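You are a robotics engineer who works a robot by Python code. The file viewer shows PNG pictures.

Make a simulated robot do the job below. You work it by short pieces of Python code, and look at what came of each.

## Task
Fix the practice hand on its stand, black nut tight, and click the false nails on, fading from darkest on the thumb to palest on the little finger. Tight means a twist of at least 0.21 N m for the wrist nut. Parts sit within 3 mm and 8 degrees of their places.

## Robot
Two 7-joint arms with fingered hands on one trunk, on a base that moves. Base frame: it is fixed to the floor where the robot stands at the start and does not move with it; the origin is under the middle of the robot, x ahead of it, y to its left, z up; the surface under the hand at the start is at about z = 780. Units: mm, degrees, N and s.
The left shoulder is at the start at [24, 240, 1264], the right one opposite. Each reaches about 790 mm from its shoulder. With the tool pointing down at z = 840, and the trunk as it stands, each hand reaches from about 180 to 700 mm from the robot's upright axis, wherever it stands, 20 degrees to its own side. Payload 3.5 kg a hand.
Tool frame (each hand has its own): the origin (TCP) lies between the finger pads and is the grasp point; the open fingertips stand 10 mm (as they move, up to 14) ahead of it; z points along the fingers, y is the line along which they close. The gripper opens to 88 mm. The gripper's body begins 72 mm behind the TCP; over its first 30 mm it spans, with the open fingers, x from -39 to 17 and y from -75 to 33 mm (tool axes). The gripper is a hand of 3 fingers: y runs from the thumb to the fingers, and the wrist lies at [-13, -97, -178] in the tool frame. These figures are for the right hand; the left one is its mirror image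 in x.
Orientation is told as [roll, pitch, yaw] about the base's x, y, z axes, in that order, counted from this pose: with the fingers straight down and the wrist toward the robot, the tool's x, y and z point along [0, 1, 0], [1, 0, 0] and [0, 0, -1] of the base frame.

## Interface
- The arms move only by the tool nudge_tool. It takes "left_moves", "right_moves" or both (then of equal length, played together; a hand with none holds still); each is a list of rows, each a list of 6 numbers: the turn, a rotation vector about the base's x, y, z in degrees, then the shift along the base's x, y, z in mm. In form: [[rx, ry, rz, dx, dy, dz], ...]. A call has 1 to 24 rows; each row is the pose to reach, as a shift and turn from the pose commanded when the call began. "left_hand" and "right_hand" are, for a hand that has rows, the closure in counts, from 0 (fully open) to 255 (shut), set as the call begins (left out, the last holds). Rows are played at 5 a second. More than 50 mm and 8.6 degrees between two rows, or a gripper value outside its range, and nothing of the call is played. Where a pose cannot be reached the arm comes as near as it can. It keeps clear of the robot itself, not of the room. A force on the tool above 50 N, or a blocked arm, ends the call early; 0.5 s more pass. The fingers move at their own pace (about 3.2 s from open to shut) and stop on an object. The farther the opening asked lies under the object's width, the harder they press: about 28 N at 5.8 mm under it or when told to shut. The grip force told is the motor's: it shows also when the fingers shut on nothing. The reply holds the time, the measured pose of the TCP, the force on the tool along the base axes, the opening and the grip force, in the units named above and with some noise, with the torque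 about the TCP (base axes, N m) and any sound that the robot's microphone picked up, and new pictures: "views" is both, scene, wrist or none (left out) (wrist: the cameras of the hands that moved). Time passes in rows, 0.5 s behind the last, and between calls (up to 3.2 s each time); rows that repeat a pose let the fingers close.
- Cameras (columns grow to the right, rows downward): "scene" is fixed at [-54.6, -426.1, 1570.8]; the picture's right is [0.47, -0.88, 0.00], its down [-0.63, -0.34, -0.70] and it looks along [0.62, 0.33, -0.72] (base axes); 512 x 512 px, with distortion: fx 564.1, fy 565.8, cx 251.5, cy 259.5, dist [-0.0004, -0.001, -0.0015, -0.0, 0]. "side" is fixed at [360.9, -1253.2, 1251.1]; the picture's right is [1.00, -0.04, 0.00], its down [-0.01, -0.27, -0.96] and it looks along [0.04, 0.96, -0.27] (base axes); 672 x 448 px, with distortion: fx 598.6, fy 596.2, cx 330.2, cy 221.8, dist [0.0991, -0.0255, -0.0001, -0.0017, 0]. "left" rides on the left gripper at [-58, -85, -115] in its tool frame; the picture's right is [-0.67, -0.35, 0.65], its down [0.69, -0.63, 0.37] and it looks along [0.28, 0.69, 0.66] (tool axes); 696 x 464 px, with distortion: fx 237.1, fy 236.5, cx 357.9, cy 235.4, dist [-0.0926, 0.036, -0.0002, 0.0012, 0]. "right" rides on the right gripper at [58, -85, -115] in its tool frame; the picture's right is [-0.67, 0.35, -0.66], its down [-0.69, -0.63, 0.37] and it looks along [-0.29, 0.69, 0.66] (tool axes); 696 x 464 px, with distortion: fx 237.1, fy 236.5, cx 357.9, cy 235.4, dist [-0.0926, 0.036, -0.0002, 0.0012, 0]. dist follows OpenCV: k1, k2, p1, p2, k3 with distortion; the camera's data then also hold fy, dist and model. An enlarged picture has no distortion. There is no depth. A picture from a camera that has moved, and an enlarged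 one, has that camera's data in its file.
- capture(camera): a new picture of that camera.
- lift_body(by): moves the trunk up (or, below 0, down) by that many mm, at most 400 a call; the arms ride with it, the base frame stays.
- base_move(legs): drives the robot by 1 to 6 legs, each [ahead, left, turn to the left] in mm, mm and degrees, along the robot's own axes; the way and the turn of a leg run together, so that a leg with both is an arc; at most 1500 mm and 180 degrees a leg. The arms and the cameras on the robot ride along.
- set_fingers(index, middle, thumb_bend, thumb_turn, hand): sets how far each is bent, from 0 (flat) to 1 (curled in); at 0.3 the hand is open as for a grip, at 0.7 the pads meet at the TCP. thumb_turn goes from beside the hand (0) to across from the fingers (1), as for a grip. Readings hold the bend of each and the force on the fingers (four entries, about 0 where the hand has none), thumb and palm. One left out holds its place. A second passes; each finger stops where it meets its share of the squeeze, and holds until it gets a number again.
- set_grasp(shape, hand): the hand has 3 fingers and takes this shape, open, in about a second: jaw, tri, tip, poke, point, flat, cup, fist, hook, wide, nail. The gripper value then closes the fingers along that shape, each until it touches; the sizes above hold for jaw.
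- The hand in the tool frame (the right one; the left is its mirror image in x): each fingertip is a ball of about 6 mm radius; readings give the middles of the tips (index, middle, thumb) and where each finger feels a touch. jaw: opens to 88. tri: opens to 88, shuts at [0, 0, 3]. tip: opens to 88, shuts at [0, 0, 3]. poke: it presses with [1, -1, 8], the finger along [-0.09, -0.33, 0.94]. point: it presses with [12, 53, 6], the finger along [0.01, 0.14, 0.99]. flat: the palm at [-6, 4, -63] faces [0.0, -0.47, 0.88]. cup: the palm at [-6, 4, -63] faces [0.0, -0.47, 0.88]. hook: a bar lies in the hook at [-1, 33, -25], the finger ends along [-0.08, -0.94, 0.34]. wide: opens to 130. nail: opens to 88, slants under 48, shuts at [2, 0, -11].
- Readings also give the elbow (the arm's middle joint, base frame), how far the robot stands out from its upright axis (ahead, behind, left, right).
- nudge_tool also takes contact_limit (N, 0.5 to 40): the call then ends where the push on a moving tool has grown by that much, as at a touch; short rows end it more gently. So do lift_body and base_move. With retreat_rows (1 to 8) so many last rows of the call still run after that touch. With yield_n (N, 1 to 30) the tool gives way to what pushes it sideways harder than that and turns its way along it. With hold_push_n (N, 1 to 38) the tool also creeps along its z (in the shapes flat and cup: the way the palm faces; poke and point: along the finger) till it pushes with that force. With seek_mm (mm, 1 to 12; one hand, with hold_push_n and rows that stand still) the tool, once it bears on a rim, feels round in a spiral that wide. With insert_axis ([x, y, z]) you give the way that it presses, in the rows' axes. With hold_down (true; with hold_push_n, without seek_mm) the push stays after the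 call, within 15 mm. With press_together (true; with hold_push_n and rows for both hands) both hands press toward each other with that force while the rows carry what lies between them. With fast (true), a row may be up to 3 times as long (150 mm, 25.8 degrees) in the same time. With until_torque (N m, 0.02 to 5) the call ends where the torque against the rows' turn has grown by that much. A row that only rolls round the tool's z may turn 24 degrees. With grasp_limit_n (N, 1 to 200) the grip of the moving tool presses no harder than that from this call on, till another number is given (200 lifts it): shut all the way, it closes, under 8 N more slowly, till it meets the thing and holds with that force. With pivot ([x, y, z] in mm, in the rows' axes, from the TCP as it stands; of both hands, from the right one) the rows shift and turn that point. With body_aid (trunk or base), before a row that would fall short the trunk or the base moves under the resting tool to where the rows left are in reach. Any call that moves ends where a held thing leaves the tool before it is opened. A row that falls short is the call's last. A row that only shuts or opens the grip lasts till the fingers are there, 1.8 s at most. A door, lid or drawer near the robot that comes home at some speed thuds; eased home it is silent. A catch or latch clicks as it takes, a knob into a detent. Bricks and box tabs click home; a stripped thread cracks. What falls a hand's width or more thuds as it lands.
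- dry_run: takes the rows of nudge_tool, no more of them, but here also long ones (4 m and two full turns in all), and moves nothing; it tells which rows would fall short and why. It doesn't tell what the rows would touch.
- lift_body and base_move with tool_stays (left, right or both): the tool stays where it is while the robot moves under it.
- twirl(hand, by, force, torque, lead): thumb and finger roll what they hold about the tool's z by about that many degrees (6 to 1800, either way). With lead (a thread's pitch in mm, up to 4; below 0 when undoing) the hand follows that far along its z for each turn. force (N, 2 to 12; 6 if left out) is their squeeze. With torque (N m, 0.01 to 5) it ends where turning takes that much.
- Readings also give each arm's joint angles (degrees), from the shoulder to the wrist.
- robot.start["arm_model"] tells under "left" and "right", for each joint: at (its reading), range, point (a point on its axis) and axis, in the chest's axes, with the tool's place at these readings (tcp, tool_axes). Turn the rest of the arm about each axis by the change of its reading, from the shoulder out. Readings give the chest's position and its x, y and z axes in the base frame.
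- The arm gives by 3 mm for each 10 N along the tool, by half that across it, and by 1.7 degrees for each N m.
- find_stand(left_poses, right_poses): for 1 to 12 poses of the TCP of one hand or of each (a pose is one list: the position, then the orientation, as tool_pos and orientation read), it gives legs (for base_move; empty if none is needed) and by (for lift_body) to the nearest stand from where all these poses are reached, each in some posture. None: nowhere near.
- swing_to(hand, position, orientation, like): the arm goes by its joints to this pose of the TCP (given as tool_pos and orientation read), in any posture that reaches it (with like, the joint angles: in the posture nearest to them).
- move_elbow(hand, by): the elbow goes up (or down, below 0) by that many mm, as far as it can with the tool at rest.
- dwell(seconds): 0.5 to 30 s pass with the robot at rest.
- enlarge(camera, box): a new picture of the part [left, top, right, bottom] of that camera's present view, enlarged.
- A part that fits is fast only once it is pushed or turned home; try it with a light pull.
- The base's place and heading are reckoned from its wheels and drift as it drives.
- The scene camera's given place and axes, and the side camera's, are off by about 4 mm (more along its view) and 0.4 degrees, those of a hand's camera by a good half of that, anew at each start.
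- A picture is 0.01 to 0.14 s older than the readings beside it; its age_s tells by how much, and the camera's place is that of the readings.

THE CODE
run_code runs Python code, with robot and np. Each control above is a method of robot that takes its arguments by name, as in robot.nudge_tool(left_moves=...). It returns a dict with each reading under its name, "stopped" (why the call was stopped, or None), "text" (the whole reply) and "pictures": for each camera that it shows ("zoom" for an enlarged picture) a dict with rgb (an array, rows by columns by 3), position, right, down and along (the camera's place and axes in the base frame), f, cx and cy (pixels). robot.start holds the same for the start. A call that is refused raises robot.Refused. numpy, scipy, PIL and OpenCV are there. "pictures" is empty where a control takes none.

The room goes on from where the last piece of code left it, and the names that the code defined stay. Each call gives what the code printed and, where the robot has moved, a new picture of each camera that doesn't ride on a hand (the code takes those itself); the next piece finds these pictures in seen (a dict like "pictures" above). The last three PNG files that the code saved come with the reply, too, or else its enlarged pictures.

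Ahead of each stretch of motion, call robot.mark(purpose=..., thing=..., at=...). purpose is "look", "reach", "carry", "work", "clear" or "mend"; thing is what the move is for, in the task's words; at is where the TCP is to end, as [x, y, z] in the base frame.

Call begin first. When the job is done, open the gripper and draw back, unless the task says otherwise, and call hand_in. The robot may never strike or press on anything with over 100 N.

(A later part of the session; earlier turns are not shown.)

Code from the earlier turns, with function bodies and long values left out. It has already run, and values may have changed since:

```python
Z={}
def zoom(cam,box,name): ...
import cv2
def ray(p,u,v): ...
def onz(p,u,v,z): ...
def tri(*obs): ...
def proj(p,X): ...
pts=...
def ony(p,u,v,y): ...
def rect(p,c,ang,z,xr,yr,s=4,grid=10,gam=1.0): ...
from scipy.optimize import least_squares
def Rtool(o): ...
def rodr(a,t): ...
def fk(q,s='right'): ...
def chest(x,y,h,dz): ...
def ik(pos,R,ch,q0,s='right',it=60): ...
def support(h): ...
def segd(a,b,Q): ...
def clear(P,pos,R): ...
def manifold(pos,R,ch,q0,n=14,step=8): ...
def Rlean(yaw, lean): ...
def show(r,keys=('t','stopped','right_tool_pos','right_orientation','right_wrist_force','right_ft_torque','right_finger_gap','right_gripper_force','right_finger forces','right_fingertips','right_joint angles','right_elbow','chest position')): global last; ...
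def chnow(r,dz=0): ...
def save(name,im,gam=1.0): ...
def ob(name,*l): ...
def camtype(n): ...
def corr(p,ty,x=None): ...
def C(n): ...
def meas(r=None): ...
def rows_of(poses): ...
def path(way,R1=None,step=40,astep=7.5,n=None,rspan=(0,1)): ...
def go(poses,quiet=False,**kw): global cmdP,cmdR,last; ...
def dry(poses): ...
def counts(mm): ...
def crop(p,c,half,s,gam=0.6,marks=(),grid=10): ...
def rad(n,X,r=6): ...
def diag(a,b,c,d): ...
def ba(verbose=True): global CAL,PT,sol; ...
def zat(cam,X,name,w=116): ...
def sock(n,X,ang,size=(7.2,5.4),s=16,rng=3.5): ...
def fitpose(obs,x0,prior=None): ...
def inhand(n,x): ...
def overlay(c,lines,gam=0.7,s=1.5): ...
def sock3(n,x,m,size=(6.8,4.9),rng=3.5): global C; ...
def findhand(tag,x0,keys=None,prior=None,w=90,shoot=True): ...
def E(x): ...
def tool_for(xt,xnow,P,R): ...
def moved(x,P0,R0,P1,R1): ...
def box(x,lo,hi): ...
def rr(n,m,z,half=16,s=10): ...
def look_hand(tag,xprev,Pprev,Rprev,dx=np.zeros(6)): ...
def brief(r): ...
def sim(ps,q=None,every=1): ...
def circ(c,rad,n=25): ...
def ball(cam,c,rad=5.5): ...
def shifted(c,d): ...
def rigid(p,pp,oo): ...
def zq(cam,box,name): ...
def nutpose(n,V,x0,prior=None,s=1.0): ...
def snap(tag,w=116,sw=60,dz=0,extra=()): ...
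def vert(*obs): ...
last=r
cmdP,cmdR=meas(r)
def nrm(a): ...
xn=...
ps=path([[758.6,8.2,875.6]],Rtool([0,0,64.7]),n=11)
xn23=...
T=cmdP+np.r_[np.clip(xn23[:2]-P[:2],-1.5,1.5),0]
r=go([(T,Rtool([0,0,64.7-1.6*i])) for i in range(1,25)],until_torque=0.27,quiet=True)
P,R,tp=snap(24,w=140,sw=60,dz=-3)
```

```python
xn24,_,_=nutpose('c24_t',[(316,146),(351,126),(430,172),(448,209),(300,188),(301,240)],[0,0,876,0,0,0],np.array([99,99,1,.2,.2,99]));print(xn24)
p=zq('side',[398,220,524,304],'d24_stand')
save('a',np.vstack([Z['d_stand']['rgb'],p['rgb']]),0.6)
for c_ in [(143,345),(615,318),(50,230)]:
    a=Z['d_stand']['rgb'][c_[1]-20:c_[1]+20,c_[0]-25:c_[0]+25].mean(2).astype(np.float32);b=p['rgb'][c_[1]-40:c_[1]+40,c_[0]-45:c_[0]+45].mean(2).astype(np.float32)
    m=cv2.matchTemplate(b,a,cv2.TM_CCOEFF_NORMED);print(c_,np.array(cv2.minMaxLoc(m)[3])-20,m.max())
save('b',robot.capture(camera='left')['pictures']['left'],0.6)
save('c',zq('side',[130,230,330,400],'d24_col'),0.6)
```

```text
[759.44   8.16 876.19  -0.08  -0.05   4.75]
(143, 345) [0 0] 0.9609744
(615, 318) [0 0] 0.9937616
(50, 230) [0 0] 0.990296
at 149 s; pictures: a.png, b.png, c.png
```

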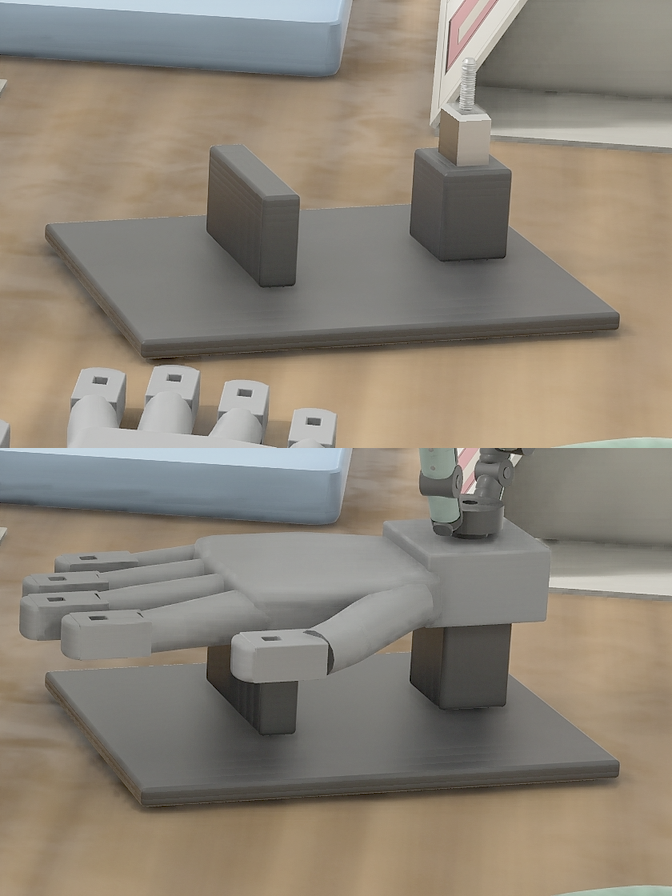

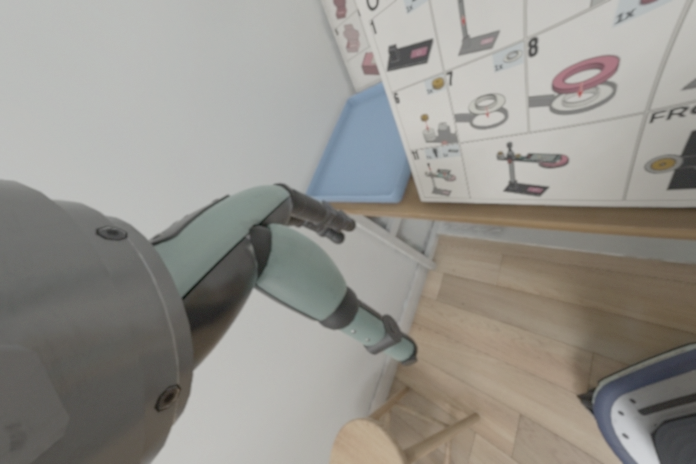

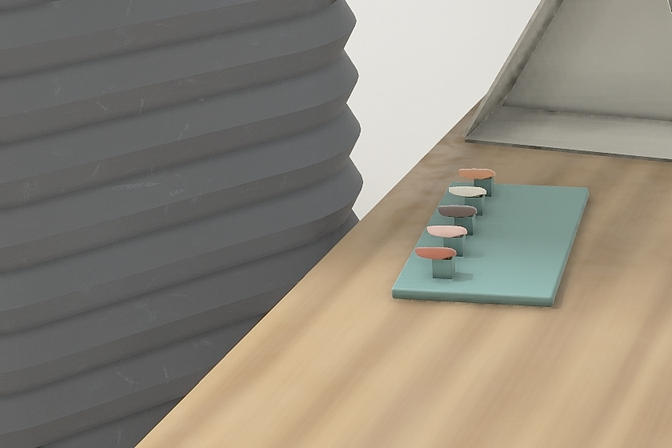

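```python
NC={k:tri(*[(C(n),u,v) for n,u,v in pts[k]])[0] for k in ('dark','red','orange','pink','white')};print(NC)
TA=np.degrees(np.arctan2(*(NC['orange']-NC['red'])[1::-1]));print(TA)
nx=np.array([np.cos(np.radians(TA+90)),np.sin(np.radians(TA+90)),0])  # toward free edge
Rk=Rtool([0,0,TA])
robot.mark(purpose='clear',thing='black nut',at=[750,0,900])
r=go([(cmdP,cmdR)],right_hand=counts(42),quiet=True);brief(r)
G1=NC['dark']-5*nx
robot.mark(purpose='reach',thing='darkest false nail',at=[float(G1[0]),float(G1[1]),807])
r=go(path([cmdP+[0,0,22]],n=2),quiet=True);print(r['right_tool_pos'],'leant' in r['text'])
ps=path([[735,-25,908],[570,-240,895],[G1[0],G1[1],828]],Rk,n=18);sim(ps,every=2);dry(ps)
```

```text
{'dark': array([ 302.3 , -239.2 ,  804.72]), 'red': array([ 290.79, -305.79,  804.33]), 'orange': array([ 313.93, -172.16,  804.88]), 'pink': array([ 296.48, -272.14,  804.39]), 'white': array([ 308.24, -205.63,  804.7 ])}
80.1763504159557
t: 151.3
right_tool_pos: [757.7, 9.5, 875.6]
right_orientation: [0.0, -0.2, 45.7]
right_wrist_force: [0.4, 0.2, 0.6]
right_mean force: [0.61, 0.11, -0.53]
right_ft_torque: [0.01, 0.01, 0.0]
right_finger_gap: 42.0
right_bend: [0.5, 0.93, 0.5, 1.0]
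right_finger forces: [0.1, 0.1, 0.0, 0.0, 0.1, 0.0]
right_fingertips: [[0.4, 26.7, 2.9], [-6.5, -2.9, -39.6], [-0.1, -28.1, 1.7]]
cmd [759.1   9.2 874.5]
[758.0, 8.7, 897.2] False
[743. -13. 904.] 0.0 [ 38.  31.  -1.  57.  60. -70.   1.] [ 436. -234. 1080.] ('fore', 90)
[703. -66. 906.] 0.0 [ 25.  35.   2.  75.  67. -77.   2.] [ 407. -296. 1054.] ('fore2', 128)
[ 658. -125.  902.] 0.0 [ 12.  39.   7.  88.  75. -80.  -1.] [ 369. -357. 1042.] ('cam', 126)
[ 604. -176.  895.] 0.0 [ -2.  41.  11.  99.  82. -80.  -6.] [ 320. -410. 1040.] ('cam', 135)
[ 541. -214.  884.] 0.0 [-15.  40.  16. 109.  86. -79. -13.] [ 262. -448. 1044.] ('fing', 128)
[ 471. -234.  869.] 0.0 [-27.  36.  17. 118.  87. -76. -20.] [ 198. -468. 1050.] ('fing', 106)
[ 399. -240.  851.] 0.0 [-37.  29.  15. 124.  84. -74. -29.] [ 133. -472. 1058.] ('fing', 116)
[ 334. -240.  835.] 0.0 [-46.  23.  11. 128.  81. -71. -39.] [  77. -465. 1072.] ('fing', 113)
[ 307. -240.  828.] 0.2 [-50.  21.   9. 129.  79. -70. -44.] [  54. -460. 1080.] ('fing', 114)
min clearance ('fore', 78) max err 0.2
['every row is in reach']
at 152 s; pictures: scene, side
```

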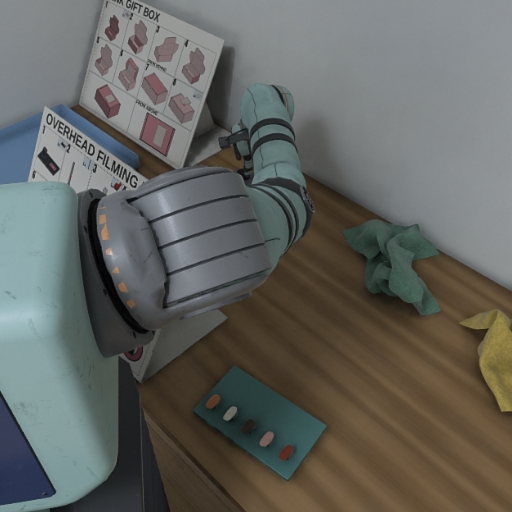

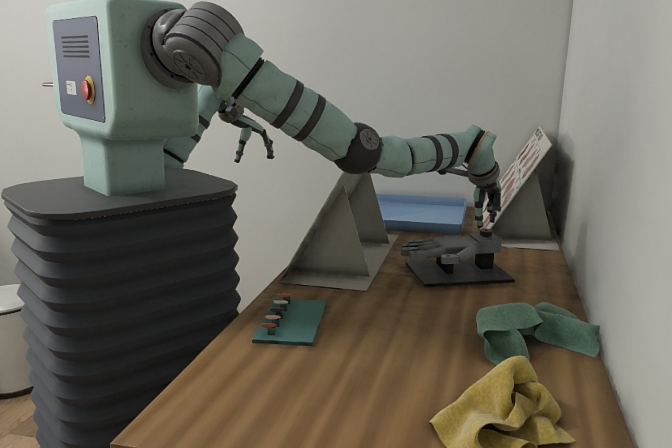

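```python
save('c',zq('side',[457,205,517,245],'dn3'),0.6)
ps=path([[735,-25,908],[570,-240,895],[G1[0]+25,G1[1]-3,832],[G1[0],G1[1],823]],Rk,n=19)
r=go(ps,right_hand=counts(24),quiet=True);show(r);print(cmdP)
P,R,tp=snap(25,w=116,sw=60,dz=-10)
```

```text
t: 156.3
right_tool_pos: [304.4, -238.7, 824.1]
right_orientation: [-0.3, -0.3, 79.3]
right_wrist_force: [0.4, 1.0, -0.7]
right_ft_torque: [0.03, 0.01, -0.02]
right_finger_gap: 22.8
right_gripper_force: 0.0
right_bend: [0.59, 0.93, 0.6, 1.0]
right_finger forces: [0.0, 0.1, 0.1, 0.0, 0.0, 0.0]
right_fingertips: [[0.4, 17.5, 3.1], [-8.0, -2.8, -40.1], [-0.1, -19.0, 3.1]]
right_joint angles: [-49.9, 20.1, 8.6, 129.3, 77.8, -68.5, -43.7]
right_elbow: [53.4, -462.4, 1081.6]
right joints allow a turn about the tool's z of: [30.0, -300.0]
robot x, y, heading: [27.3, -75.2, 36.7]
chest position: [14.2, -87.9, 1264.9]
stops so far: 1
[ 307.23 -240.05  823.  ]
at 156 s; pictures: scene, side, c.png, a.png, b.png
```

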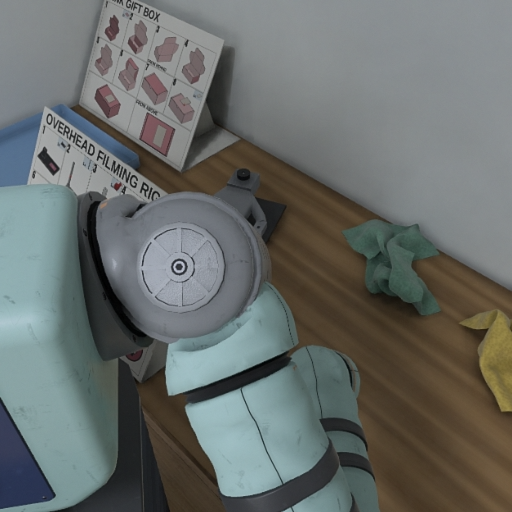

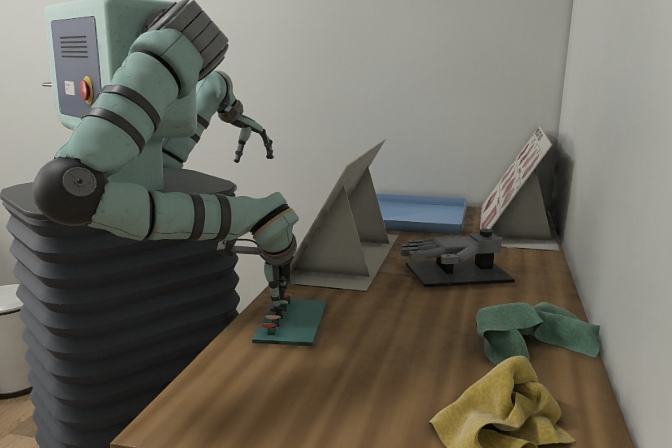

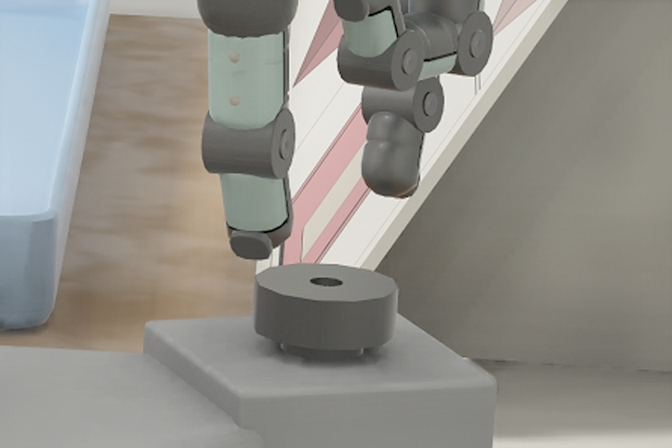

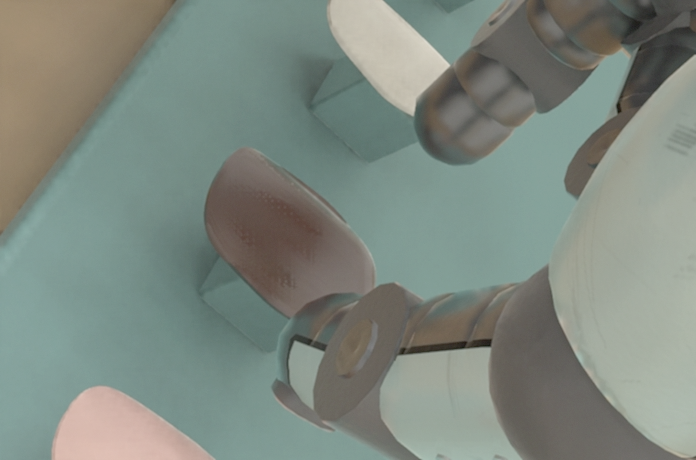

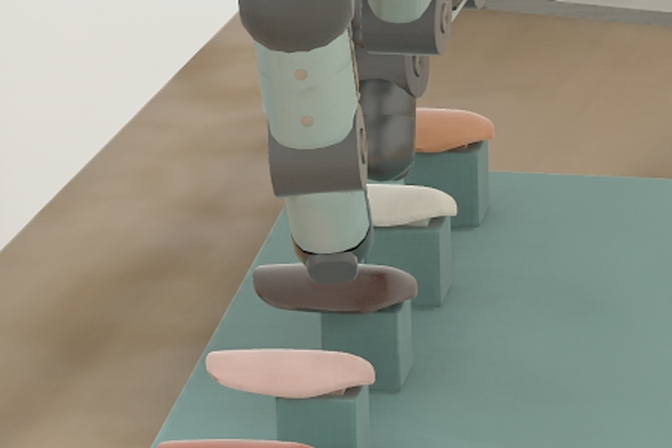

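```python
from scipy.spatial import ConvexHull
from scipy.ndimage import map_coordinates
for k in ('orange','white','dark','pink','red'): zat('right',NC[k]+[2,0,-5],'c25_'+k,90)
NW={'dark':16.0,'red':13.7,'orange':14.3,'pink':13.2,'white':12.5}
SP=np.array([-8.0,18.0,2.6,3.4,0.5,5.5,2.0,-2.0,0.5,3.0,0.8])
def nailpts(W,sp=None):
    xb,xf,pb,pf,z0,H,pz,xs,kz,xm,th=SP if sp is None else sp
    t=np.sin(np.linspace(0,np.pi/2,22))**0.8
    X=np.r_[xm+(xb-xm)*t[::-1],xm+(xf-xm)*t[1:]];g=np.r_[(1-t[::-1]**pb+1e-9)**(1/pb),(1-t[1:]**pf+1e-9)**(1/pf)]
    e=np.sin(np.linspace(-np.pi/2,np.pi/2,25));Y=g[:,None]*e[None]
    hs=1-kz*np.clip((xs-X)/(xs-xb),0,1)**2
    Zz=z0+(H-z0)*hs[:,None]*np.clip(1-np.abs(Y)**pz,0,1)**(1/pz)
    Pp=np.stack([X[:,None]+0*Y,Y*W/2,Zz],-1);rim=np.r_[Pp[:,0],Pp[:,-1]].copy();rim[:,2]=np.maximum(rim[:,2]-th,z0)
    return np.r_[Pp.reshape(-1,3),rim]
def hull(c,X):
    uv=proj(c,X);h=ConvexHull(uv);return uv[h.vertices],h.equations
def sdist(eq,Q): return (Q@eq[:,:2].T+eq[:,2]).max(1)
def samples(poly,n=120):
    Pl=np.r_[poly,poly[:1]];s=np.r_[0,np.cumsum(np.linalg.norm(np.diff(Pl,axis=0),axis=1))];t=np.linspace(0,s[-1],n,endpoint=False)
    Q=np.c_[np.interp(t,s,Pl[:,0]),np.interp(t,s,Pl[:,1])];T=np.roll(Q,-1,0)-np.roll(Q,1,0);N=np.c_[T[:,1],-T[:,0]];N/=np.linalg.norm(N,axis=1)[:,None]
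    if np.mean(((Q-Q.mean(0))*N).sum(1))<0:N=-N
    return Q,N
_L={}
def lab(n):
    if n not in _L or _L[n][0] is not Z[n]['rgb']:
        _L[n]=(Z[n]['rgb'],cv2.GaussianBlur(cv2.cvtColor((Z[n]['rgb']/255.).astype(np.float32),cv2.COLOR_RGB2Lab),(0,0),0.9))
    return _L[n][1]
def edges(n,Q,N,rng,wl=0.6):
    L=lab(n);t=np.arange(-rng,rng+.01,0.5);S=Q[:,None]+t[None,:,None]*N[:,None]
    V=np.stack([map_coordinates(L[...,i],[S[...,1],S[...,0]],order=1,mode='nearest') for i in range(3)],-1)*[wl,1,1]
    g=np.linalg.norm(V[:,4:]-V[:,:-4],axis=2);tt=t[2:-2];i=(g*np.exp(-0.5*(tt/rng)**2)).argmax(1)
    ok=(S[...,0].min(1)>0)&(S[...,1].min(1)>0)&(S[...,0].max(1)<L.shape[1]-1)&(S[...,1].max(1)<L.shape[0]-1)
    return Q+tt[i][:,None]*N,g[np.arange(len(Q)),i]*ok
NX={k:np.r_[(NC[k]-5*nx)[:2],801,0,0,TA+90] for k in NC}
views={'dark':['s_n2','c14_dark','d14_dark','c25_dark'],'pink':['s_n2','c14_pink','d14_pink','c25_pink'],'red':['s_n2','d14_red','r_tray2'],'white':['s_n1','c14_white','d14_white','c25_white'],'orange':['s_n1','c14_orange','d_tray2','c25_orange']}
save('a',np.vstack([np.hstack([Z['c25_dark']['rgb'],Z['c25_pink']['rgb']]),np.hstack([Z['c25_white']['rgb'],Z['c25_orange']['rgb']])]),0.6)
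```

```text
at 156 s; pictures: a.png
```

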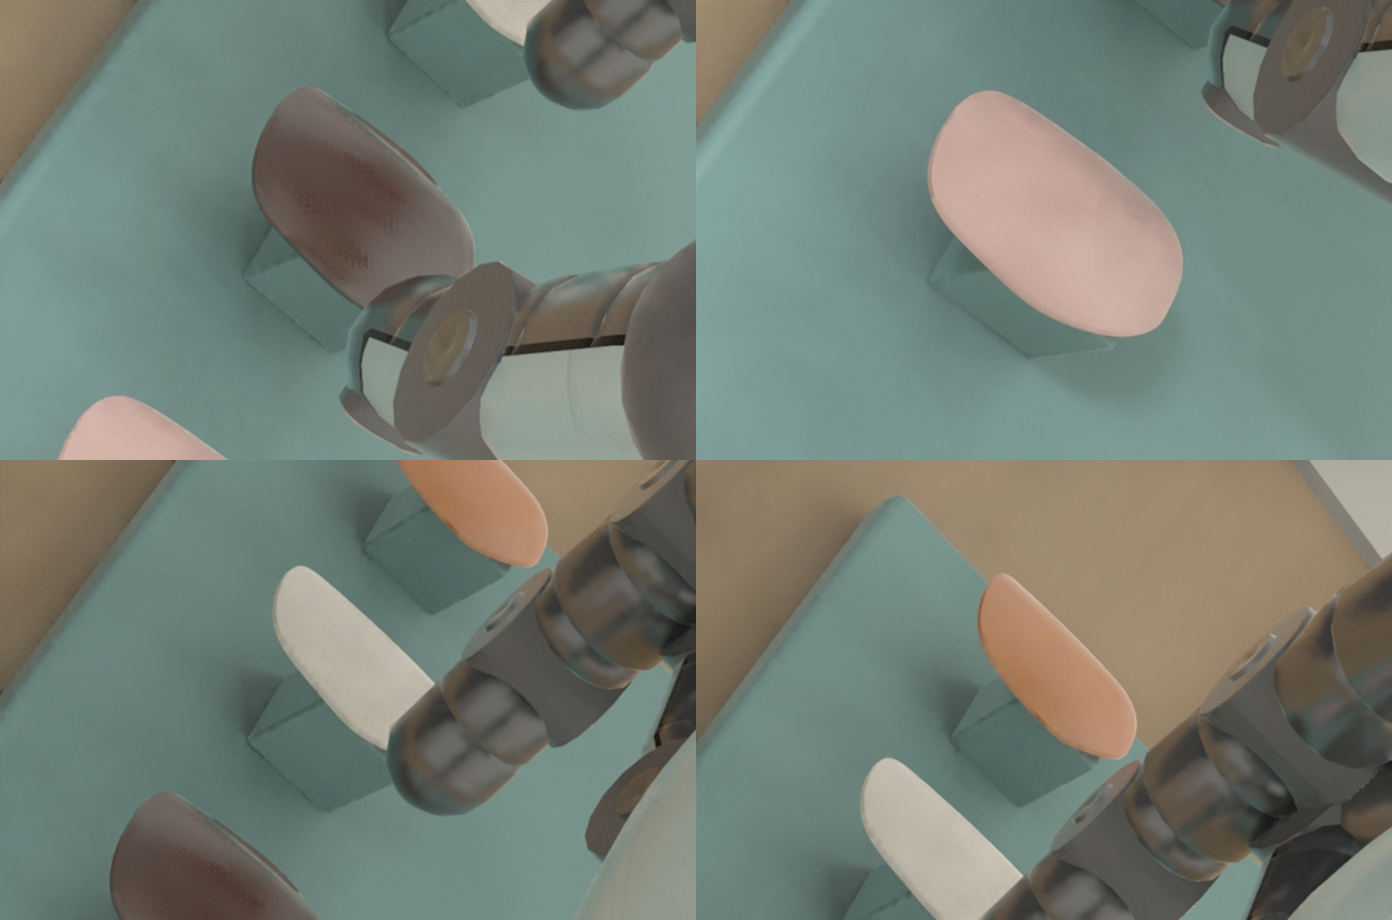

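```python
PC=[('dark','c25_dark',(1,1,1),(243,277)),('dark','c25_dark',(-1,1,1),(331,352)),
('pink','c25_pink',(1,1,1),(232,281)),('pink','c25_pink',(-1,1,1),(335,358)),('pink','c25_pink',(-1,1,0),(418,348)),
('white','c25_white',(1,1,1),(247,281)),('white','c25_white',(-1,1,1),(324,351)),('white','c25_white',(1,-1,1),(283,218)),
('orange','c25_orange',(1,1,1),(254,282)),('orange','c25_orange',(-1,1,1),(323,348)),('orange','c25_orange',(1,-1,1),(280,232)),('orange','c25_orange',(-1,1,0),(399,306)),
('red','d14_red',(1,1,1),(327,361)),('red','d14_red',(-1,1,1),(446,369)),('red','d14_red',(-1,-1,1),(462,324)),('red','d14_red',(-1,1,0),(447,249)),
('pink','d14_pink',(-1,1,1),(447,359)),('pink','d14_pink',(-1,1,0),(448,243)),('pink','d14_pink',(1,1,0),(330,238)),
('dark','d14_dark',(-1,1,0),(445,248)),('dark','d14_dark',(-1,1,1),(445,360)),
('orange','c14_orange',(1,1,1),(248,314)),('orange','c14_orange',(-1,1,1),(386,322)),('white','c14_white',(1,1,1),(241,297)),('white','c14_white',(-1,1,1),(387,288)),
('pink','c14_pink',(1,-1,1),(222,111)),('pink','c14_pink',(-1,-1,1),(377,49)),('pink','c14_pink',(-1,-1,0),(450,72))]
MASK={'c25_dark':[[(335,340),(360,295),(410,268),(500,250),(560,300),(450,460),(335,420)]],'c25_white':[[(378,310),(392,255),(432,215),(520,140),(560,300),(440,370)]],'c25_orange':[[(405,300),(450,285),(450,330),(405,330)]]}
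def unmasked(n,Q):
    ok=np.ones(len(Q),bool)
    for pl in MASK.get(n,[]): ok&=np.array([cv2.pointPolygonTest(np.array(pl,np.float32),(float(a),float(b)),False)<0 for a,b in Q])
    return ok
NK=list(views);GR=['s','r','c14','d']
def gi(n): g=n.split('_')[0];return GR.index('d') if g[0]=='d' else GR.index(g) if g in GR else None
def unpack(v):
    sp=v[:11];W=v[11:16];row=v[16:20];dn=v[20:35].reshape(5,3);off=v[35:47].reshape(4,3);pd=v[47:51]
    a=np.radians(row[3]);ex=np.array([np.cos(a),np.sin(a),0]);idx={'red':-2,'pink':-1,'dark':0,'white':1,'orange':2}
    post={k:np.r_[row[:3]+idx[k]*pd[3]*ex,0,0,row[3]+90] for k in NK};nail={k:post[k]+[dn[i,0],dn[i,1],0,0,0,dn[i,2]] for i,k in enumerate(NK)}
    return sp,W,post,nail,off,pd
v0=np.r_[SP,[NW[k] for k in NK],G1[0],G1[1],801,TA,np.zeros(27),6.5,5.5,14,34]
pri=np.r_[2,2,1,1,1,1,.5,2,.3,2,.5,[1]*5,9,9,9,9,[.15,.15,.5]*5,[1.5]*12,1,1,1,.2]
CC={n:C(n) for k in views for n in views[k]}
def camo(n,off): return CC[n] if gi(n) is None else shifted(CC[n],off[gi(n)])
v=v0.copy()
for rng in (None,1.2,0.7,0.4):
    sp,W,post,nail,off,pd=unpack(v);ED={}
    if rng:
      for i,k in enumerate(NK):
        X=nailpts(W[i],sp)@E(nail[k]).T+nail[k][:3]
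        for n in views[k]:
            c=camo(n,off);ppm=c['f']/((nail[k][:3]-c['position'])@c['along']);Q,N=samples(hull(c,X)[0],70);Qe,g=edges(n,Q,N,max(3,rng*ppm),0.3)
            ok=(g>4)&unmasked(n,Q);ED[k,n]=(Qe[ok],ppm)
    def f(v):
        sp,W,post,nail,off,pd=unpack(v);o=[(v-v0)/pri]
        for k,n,s_,uv in PC: o.append((proj(camo(n,off),post[k][:3]+E(post[k])@(np.array(s_)*[pd[0],pd[1],-pd[2]]))[0]-uv)/1.5)
        for i,k in enumerate(NK):
            if not rng:break
            X=nailpts(W[i],sp)@E(nail[k]).T+nail[k][:3]
            for n in views[k]: Qe,ppm=ED[k,n];o.append(sdist(hull(camo(n,off),X)[1],Qe)/ppm/0.25)
        return np.concatenate(o)
    s=least_squares(f,v,loss='soft_l1',x_scale=pri,max_nfev=15);v=s.x;print(rng,np.sqrt(np.mean(s.fun**2)))
sp,W,POST,nail,off,pd=unpack(v);print(sp,W,pd,off,POST,v[20:35],sep='\n')
tiles=[]
for i,k in enumerate(NK):
    X=nailpts(W[i],sp)@E(nail[k]).T+nail[k][:3]
    for n in views[k]:
        pl=hull(camo(n,off),X)[0];c=pl.mean(0);h=np.abs(pl-c).max()*1.2;s_=150/h;M=np.array([[s_,0,150-c[0]*s_],[0,s_,150-c[1]*s_]]);im=cv2.warpAffine(Z[n]['rgb'],M,(300,300),flags=cv2.INTER_CUBIC)
        cv2.polylines(im,[np.round((pl@M[:,:2].T+M[:,2])*16).astype(np.int32)],True,(255,255,0),1,cv2.LINE_AA,4);tiles.append(im)
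tiles.append(tiles[0]*0);save('a',np.vstack([np.hstack(tiles[i:i+5]) for i in range(0,20,5)]),0.7)
```

```text
None 1.053949177725638
1.2 0.7559582816560868
0.7 0.6790590083978814
0.4 0.5837656781321253
[-8.33 18.69  2.05  2.76  0.97  5.37  1.36 -2.71  0.72  2.55  0.96]
[16.21 13.31 13.64 12.35 14.29]
[ 6.3   5.02 14.08 33.94]
[[-2.21  0.84  0.47]
 [-1.99  1.11  0.6 ]
 [-1.33  1.1  -0.79]
 [-1.96  0.6   0.32]]
{'dark': array([ 305.37, -238.77,  801.95,    0.  ,    0.  ,  170.13]), 'pink': array([ 299.55, -272.21,  801.95,    0.  ,    0.  ,  170.13]), 'red': array([ 293.74, -305.66,  801.95,    0.  ,    0.  ,  170.13]), 'white': array([ 311.19, -205.33,  801.95,    0.  ,    0.  ,  170.13]), 'orange': array([ 317.01, -171.89,  801.95,    0.  ,    0.  ,  170.13])}
[-0.01  0.01  0.1  -0.03  0.01 -0.01 -0.09 -0.01  0.25  0.1   0.2   0.13  0.07  0.06  0.45]
at 156 s; pictures: a.png
```

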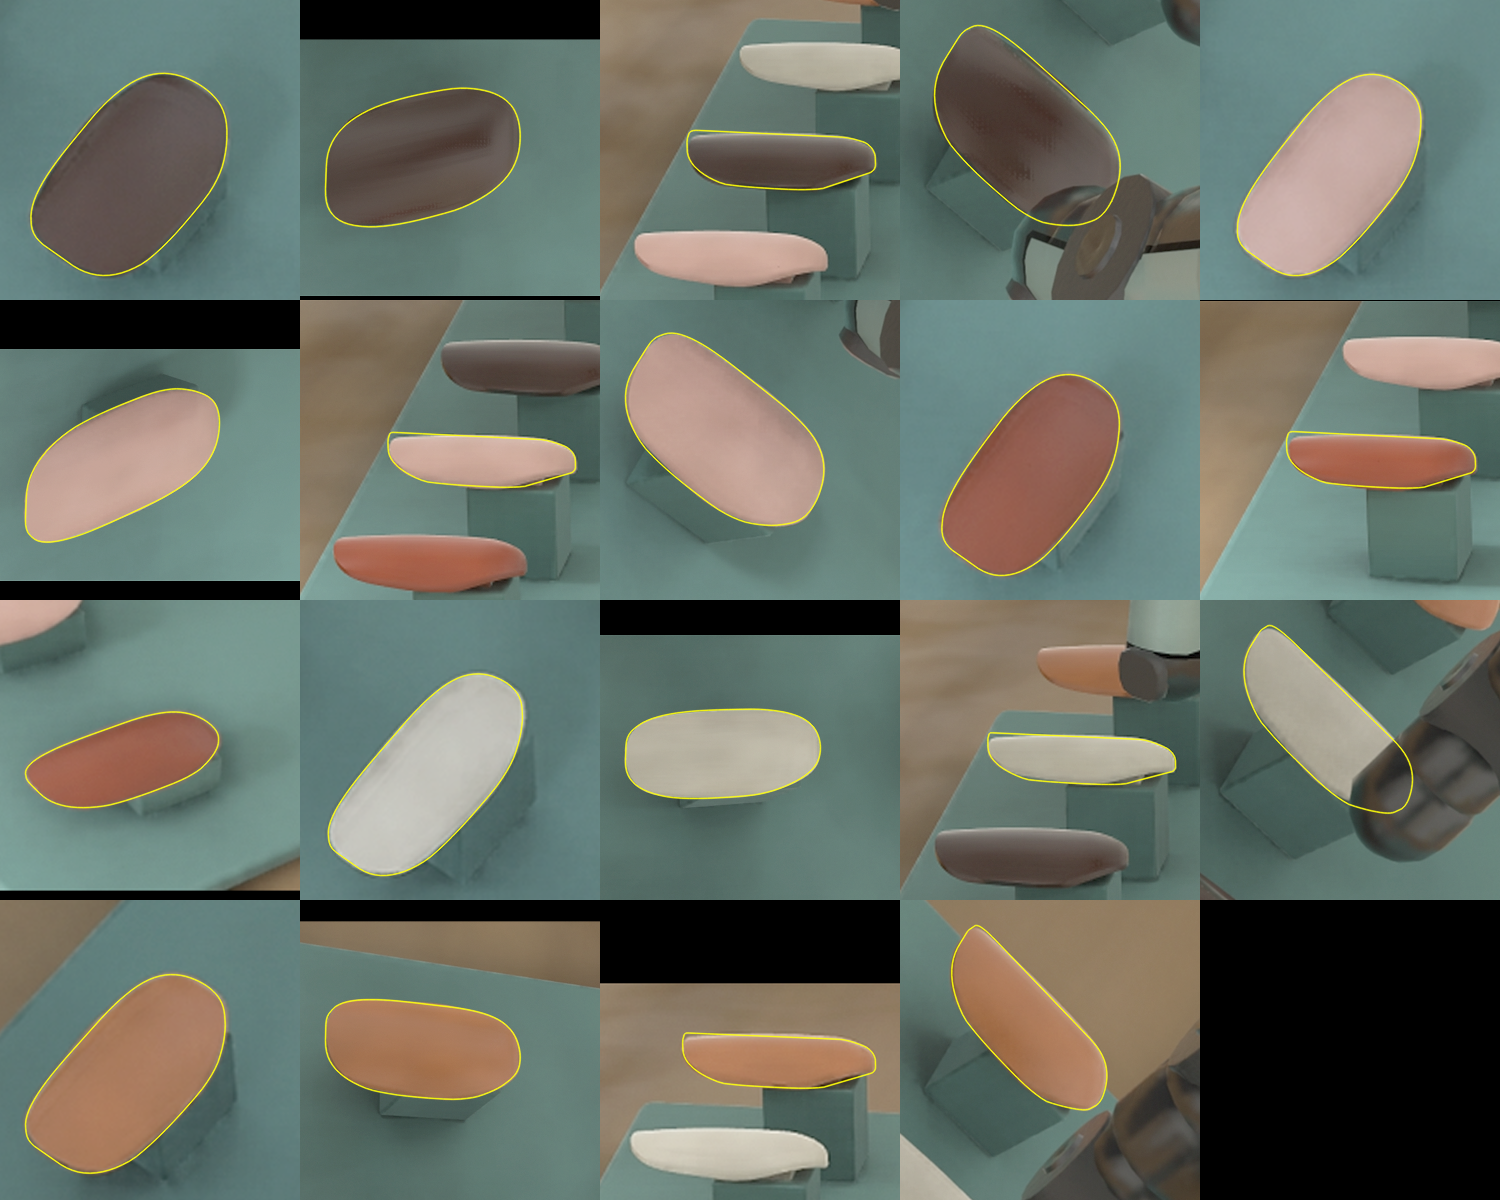

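```python
def nailpts(W,sp=None):
    xb,xf,pb,pf,z0,H,pz,xs,kz,xm,th,kd,qz,kp=SP if sp is None else sp
    t=np.sin(np.linspace(0,np.pi/2,22))**0.8
    X=np.r_[xm+(xb-xm)*t[::-1],xm+(xf-xm)*t[1:]];g=np.r_[(1-t[::-1]**pb+1e-9)**(1/pb),(1-t[1:]**pf+1e-9)**(1/pf)]
    e=np.sin(np.linspace(-np.pi/2,np.pi/2,25));Y=g[:,None]*e[None]
    hs=1-kz*np.clip((xs-X)/(xs-xb),0,1)**kp-kd*np.clip((X-xm)/(xf-xm),0,1)**2
    Zz=z0+(H-z0)*hs[:,None]*np.clip(1-np.abs(Y)**pz,1e-9,1)**qz
    Pp=np.stack([X[:,None]+0*Y,Y*W/2,Zz],-1);rim=np.r_[Pp[:,0],Pp[:,-1]].copy();rim[:,2]-=th
    return np.r_[Pp.reshape(-1,3),rim]
un0=unpack
def unpack(v):
    o=list(un0(v));o[0]=np.r_[v[:11],v[51:54]];return o
v0=np.r_[v0,0.2,0.8,2.5];pri=np.r_[pri,.3,.4,1];v=np.r_[v,0.15,0.8,2.5];v[6]=1.8;v[4]=1.6
for rng in (0.7,0.4,0.4):
    sp,W,post,nail,off,pd=unpack(v);ED={}
    for i,k in enumerate(NK):
        X=nailpts(W[i],sp)@E(nail[k]).T+nail[k][:3]
        for n in views[k]:
            c=camo(n,off);ppm=c['f']/((nail[k][:3]-c['position'])@c['along']);Q,N=samples(hull(c,X)[0],70);Qe,g=edges(n,Q,N,max(3,rng*ppm),0.3)
            ok=(g>4)&unmasked(n,Q);ED[k,n]=(Qe[ok],ppm)
    s=least_squares(f,v,loss='soft_l1',x_scale=pri,max_nfev=15);v=s.x;print(rng,np.sqrt(np.mean(s.fun**2)))
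SP,W,POST,nail,off,PD=unpack(v);NW=dict(zip(NK,W));print(SP,NW,PD,off,POST,sep='\n');OFFT=off[3].copy()
sd_=shifted(C('d25'),OFFT)
X,e=tri((C('c25_t'),457,124),(sd_,383,150));print('index',X,e,R.T@(X-P))
save('c',np.hstack([overlay(C('c25_t'),[ball(C('c25_t'),tp[0]),ball(C('c25_t'),tp[2])],0.6,1),np.pad(overlay(sd_,[ball(sd_,tp[0]),ball(sd_,tp[2])],0.6,1),((0,12),(0,0),(0,0)))]))
```

```text
0.7 0.5522497496566482
0.4 0.4974380801342663
0.4 0.5004628309915888
[-8.36 18.45  2.13  2.92  1.53  5.53  1.69 -1.79  0.88  2.68  0.76  0.32  1.08  2.12]
{'dark': np.float64(15.985245269014413), 'pink': np.float64(13.125777532263779), 'red': np.float64(13.453540165258037), 'white': np.float64(12.184938699444103), 'orange': np.float64(14.106845637030215)}
[ 6.3   5.01 14.07 33.94]
[[-2.49  0.7   1.01]
 [-2.02  1.03  0.74]
 [-1.35  1.06 -0.67]
 [-1.99  0.94  0.21]]
{'dark': array([ 305.35, -238.81,  802.01,    0.  ,    0.  ,  170.12]), 'pink': array([ 299.53, -272.25,  802.01,    0.  ,    0.  ,  170.12]), 'red': array([ 293.71, -305.69,  802.01,    0.  ,    0.  ,  170.12]), 'white': array([ 311.18, -205.38,  802.01,    0.  ,    0.  ,  170.12]), 'orange': array([ 317.  , -171.94,  802.01,    0.  ,    0.  ,  170.12])}
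index [ 308.05 -221.5   820.93] [0.03, 0.03] [-0.38 17.56  3.26]
at 156 s; pictures: c.png
```

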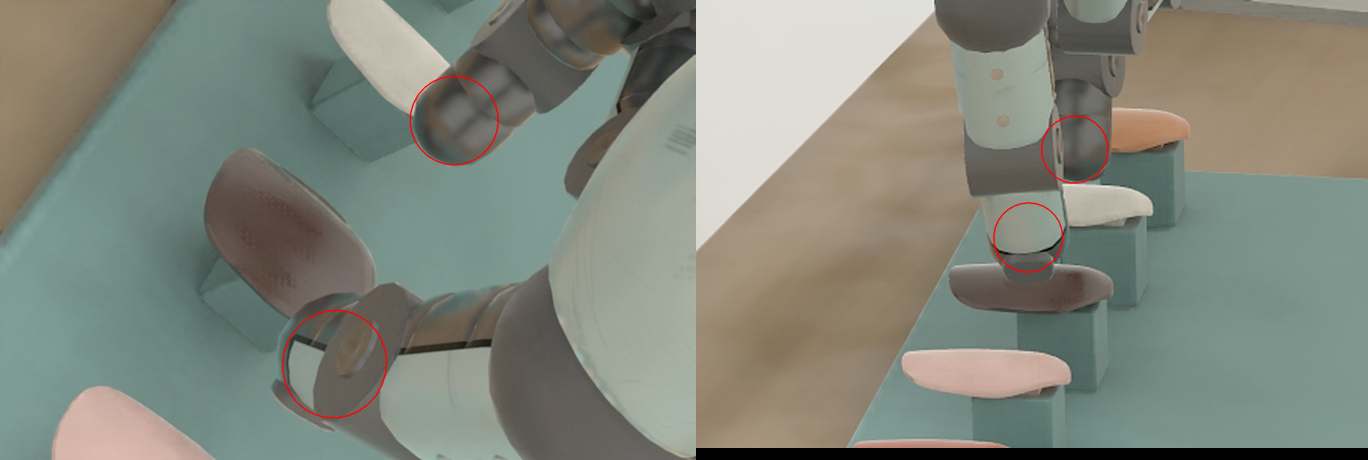

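```python
def to_meas(Pd,Rd=None):
    P,R=meas();return cmdP+(np.array(Pd)-P),(cmdR if Rd is None else Rd@R.T@cmdR)
Pd=POST['dark'][:3]+0.8*nx+[0,0,5.9]
T,TR=to_meas(Pd)
r=go(path([T],TR,n=5),quiet=True);brief(r);print('want',Pd)
P,R,tp=snap(26,w=100,sw=50,dz=-4)
```

```text
t: 158.2
right_tool_pos: [306.3, -238.6, 806.0]
right_orientation: [-0.3, -0.3, 79.7]
right_wrist_force: [0.3, -0.2, 0.9]
right_ft_torque: [-0.04, -0.01, 0.02]
right_finger_gap: 22.8
right_bend: [0.59, 0.93, 0.6, 1.0]
right_finger forces: [0.1, 0.1, 0.0, 0.0, 0.0, 0.1]
right_fingertips: [[0.4, 17.5, 3.1], [-8.0, -2.8, -40.1], [-0.1, -19.0, 3.1]]
cmd [ 307.39 -240.03  806.81]
want [ 304.56 -238.68  807.91]
at 158 s; pictures: scene, side, a.png, b.png
```

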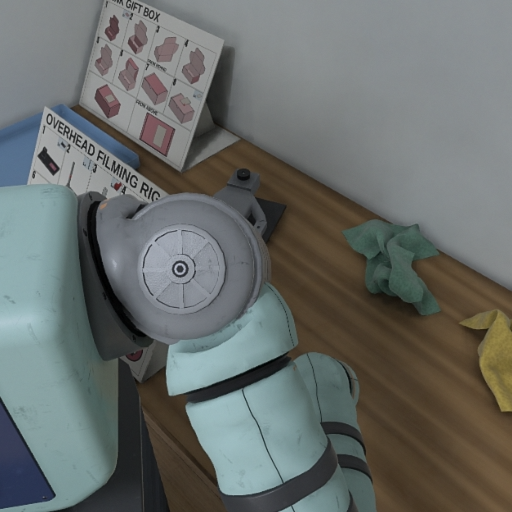

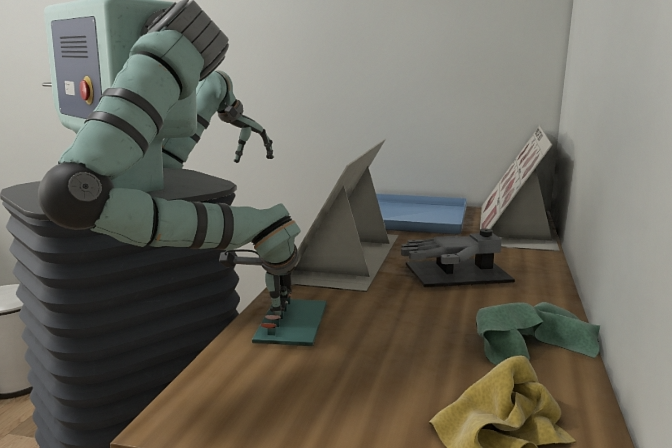

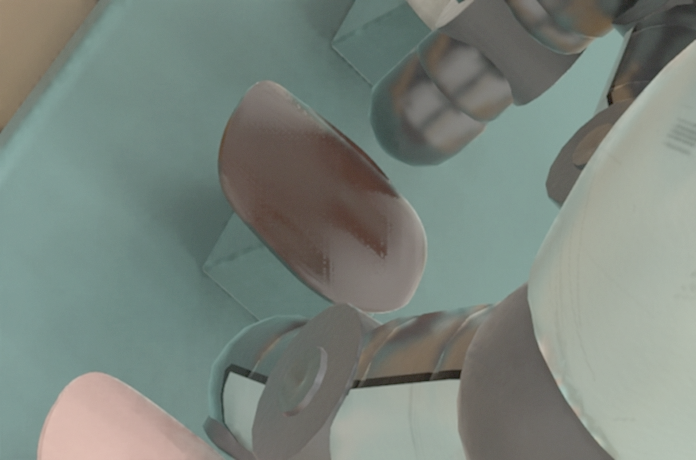

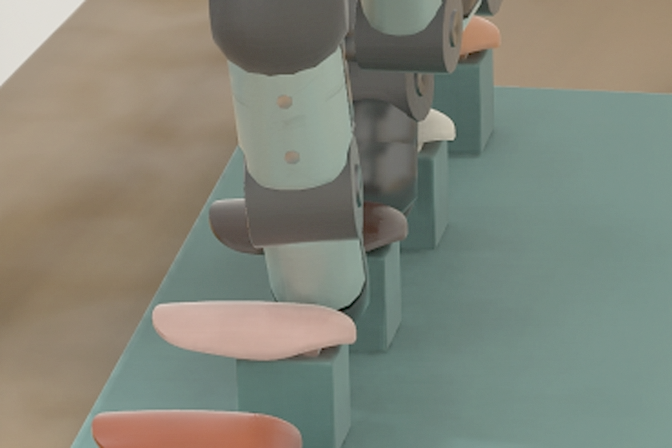

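```python
def occl(c,Q,P,R,ft,margin=1.2,index=False):
    """True where the robot's thumb hides the image point"""
    th=np.array(ft[2]);chain=[(th,5.7),(th+[0,-5,2],5.0),(th+[-0.5,-6,-8],6.5),(th+[-1,-11,-14.5],8.8),(th+[-2,-14,-26],7.5),(th+[-3,-17,-38],9)]
    if index: chain+=[(np.array(ft[0]),5.6)]
    bad=np.zeros(len(Q),bool)
    for m,rad in chain:
        X=P+R@m;ppm=c['f']/((X-c['position'])@c['along']);bad|=np.linalg.norm(Q-proj(c,X)[0],axis=1)<(rad+margin)*ppm
    return bad
def fitnail(k,cams,x0,prior,rngs=(2.0,1.0,0.5,0.4),gmin=3,name='c',extra=None,r_=None):
    """cams: {image name: camera}"""
    r_=r_ or last;P,R=meas(r_);M=nailpts(NW[k]);x=np.array(x0,float);x0=x.copy()
    for rng in rngs:
        ED={}
        for n,c in cams.items():
            ppm=c['f']/((x[:3]-c['position'])@c['along']);Q,N=samples(hull(c,M@E(x).T+x[:3])[0],100);Qe,g=edges(n,Q,N,max(3,rng*ppm),0.35)
            ok=(g>gmin)&~occl(c,Q,P,R,r_['right_fingertips'])&unmasked(n,Q);ED[n]=(Qe[ok],ppm)
        def f(x): 
            X=M@E(x).T+x[:3];return np.concatenate([(x-x0)/prior]+[sdist(hull(c,X)[1],ED[n][0])/ED[n][1]/0.25 for n,c in cams.items()])
        s=least_squares(f,x,loss='cauchy',f_scale=1.5,max_nfev=30);x=s.x
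    sd=np.sqrt(np.diag(np.linalg.inv(s.jac.T@s.jac+np.diag(1/np.array(prior,float)**2)*0.01)));tiles=[]
    for n,c in cams.items():
        pl=hull(c,M@E(x).T+x[:3])[0];cc=proj(c,x[:3]+E(x)@[4,0,-3])[0];h=21*ED[n][1];s_=330/h;A=np.array([[s_,0,330-cc[0]*s_],[0,s_,330-cc[1]*s_]]);im=cv2.warpAffine(Z[n]['rgb'],A,(660,660),flags=cv2.INTER_CUBIC)
        im=np.clip((im/255.)**0.65*255,0,255).astype(np.uint8);tf=lambda q:np.round((q@A[:,:2].T+A[:,2])*16).astype(np.int32)
        cv2.polylines(im,[tf(pl)],True,(255,255,0),1,cv2.LINE_AA,4)
        for q in tf(ED[n][0]): cv2.circle(im,tuple(int(a) for a in q),24,(0,255,255),-1,cv2.LINE_AA,4)
        for L in box(x,[-3,-2,-5],[3,2,0])+(extra or []): cv2.polylines(im,[tf(proj(c,np.array(L)))],False,(255,0,0),1,cv2.LINE_AA,4)
        tiles.append(im)
    save(name,np.hstack(tiles));print(k,'pose',x,'sd',sd,'rms',np.sqrt(np.mean(s.fun**2)).round(2),'in tool',R.T@(x[:3]-P));return x
xa=fitnail('dark',{'c26_t':C('c26_t')},POST['dark'],np.array([3,3,0.5,.2,.2,.5]),extra=box(POST['dark'],[-6.3,-5,-14],[6.3,5,0]))
print('tips in nail frame',(tp[[0,2]]-xa[:3])@E(xa))
sd_=shifted(C('d26'),OFFT+xa[:3]-POST['dark'][:3])
save('b',np.hstack([overlay(C('c26_t'),[ball(C('c26_t'),tp[0]),ball(C('c26_t'),tp[2])],0.6,1),np.pad(overlay(sd_,[ball(sd_,tp[0]),ball(sd_,tp[2])],0.6,1),((0,12),(0,0),(0,0)))]))
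```

```text
dark pose [ 305.89 -238.46  802.03   -0.03    0.02  170.25] sd [0.19 0.2  0.3  0.19 0.18 0.39] rms 0.39 in tool [0.45 0.05 3.97]
tips in nail frame [[ -0.21 -17.45   0.95]
 [ -0.37  19.06   0.78]]
at 158 s; pictures: c.png, b.png
```

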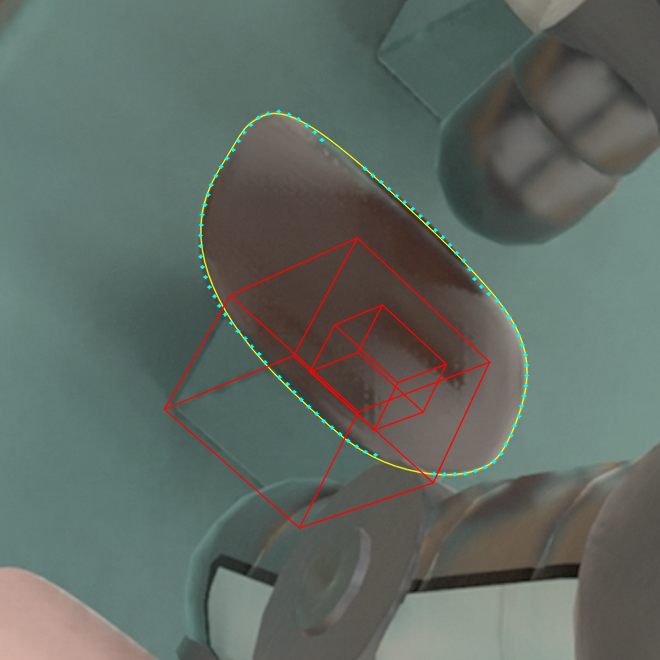

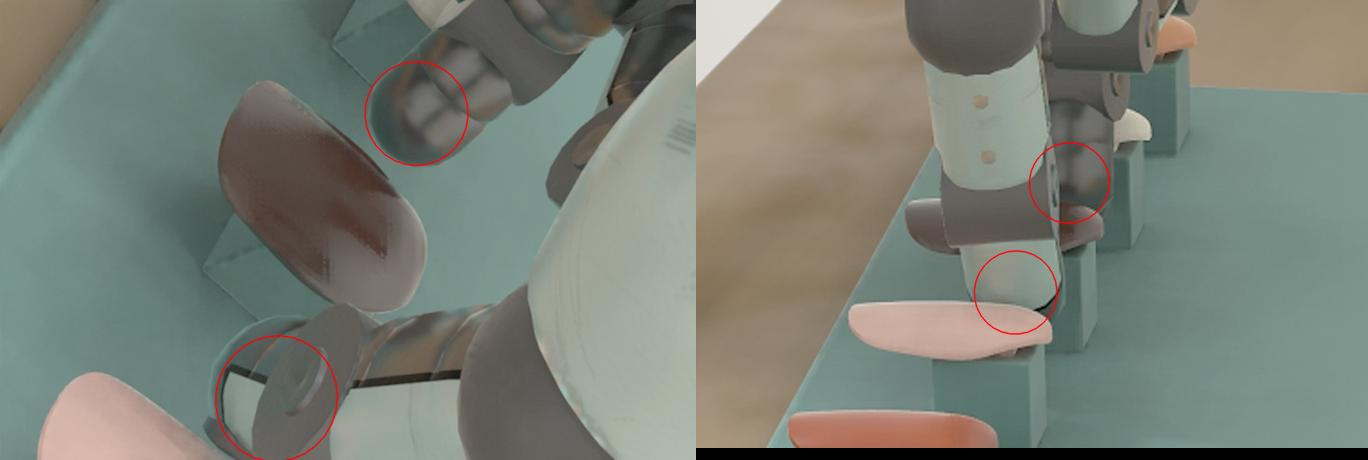

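```python
T=cmdP+0.8*nx+[0,0,1.3]
r=go([(T,cmdR)]*4,right_hand=255,grasp_limit_n=10,quiet=True);brief(r)
P,R,tp=snap(27,w=100,sw=50,dz=-4)
xa=fitnail('dark',{'c27_t':C('c27_t')},xa,np.array([3,3,0.5,3,3,3]),extra=box(POST['dark'],[-6.3,-5,-14],[6.3,5,0]))
print('tips in nail frame',(tp[[0,2]]-xa[:3])@E(xa))
```

```text
t: 159.4
right_tool_pos: [306.3, -239.3, 809.9]
right_orientation: [-0.3, -0.3, 79.7]
right_wrist_force: [0.5, -0.3, 5.8]
right_mean force: [0.17, -0.27, 1.67]
right_ft_torque: [-0.03, 0.03, 0.02]
right_finger_gap: 12.4
right_bend: [0.69, 0.96, 0.65, 1.0]
right_finger forces: [3.8, 0.0, 0.0, 0.0, 3.7, 0.0]
right_fingertips: [[1.5, 7.7, 1.8], [-7.6, -3.0, -43.0], [-0.1, -6.4, 0.8]]
right_touch: [[1.0, 6.7, 5.6], -, [-0.1, -5.0, 5.1]]
cmd [ 306.6  -239.89  808.11]
dark pose [ 307.09 -238.37  802.11   -0.49    1.48  172.01] sd [0.36 0.4  0.5  0.8  1.62 1.94] rms 0.46 in tool [-0.57  1.01  7.8 ]
tips in nail frame [[ 1.68 -6.79  6.01]
 [ 0.63  7.36  7.04]]
at 159 s; pictures: scene, side, a.png, b.png, c.png
```

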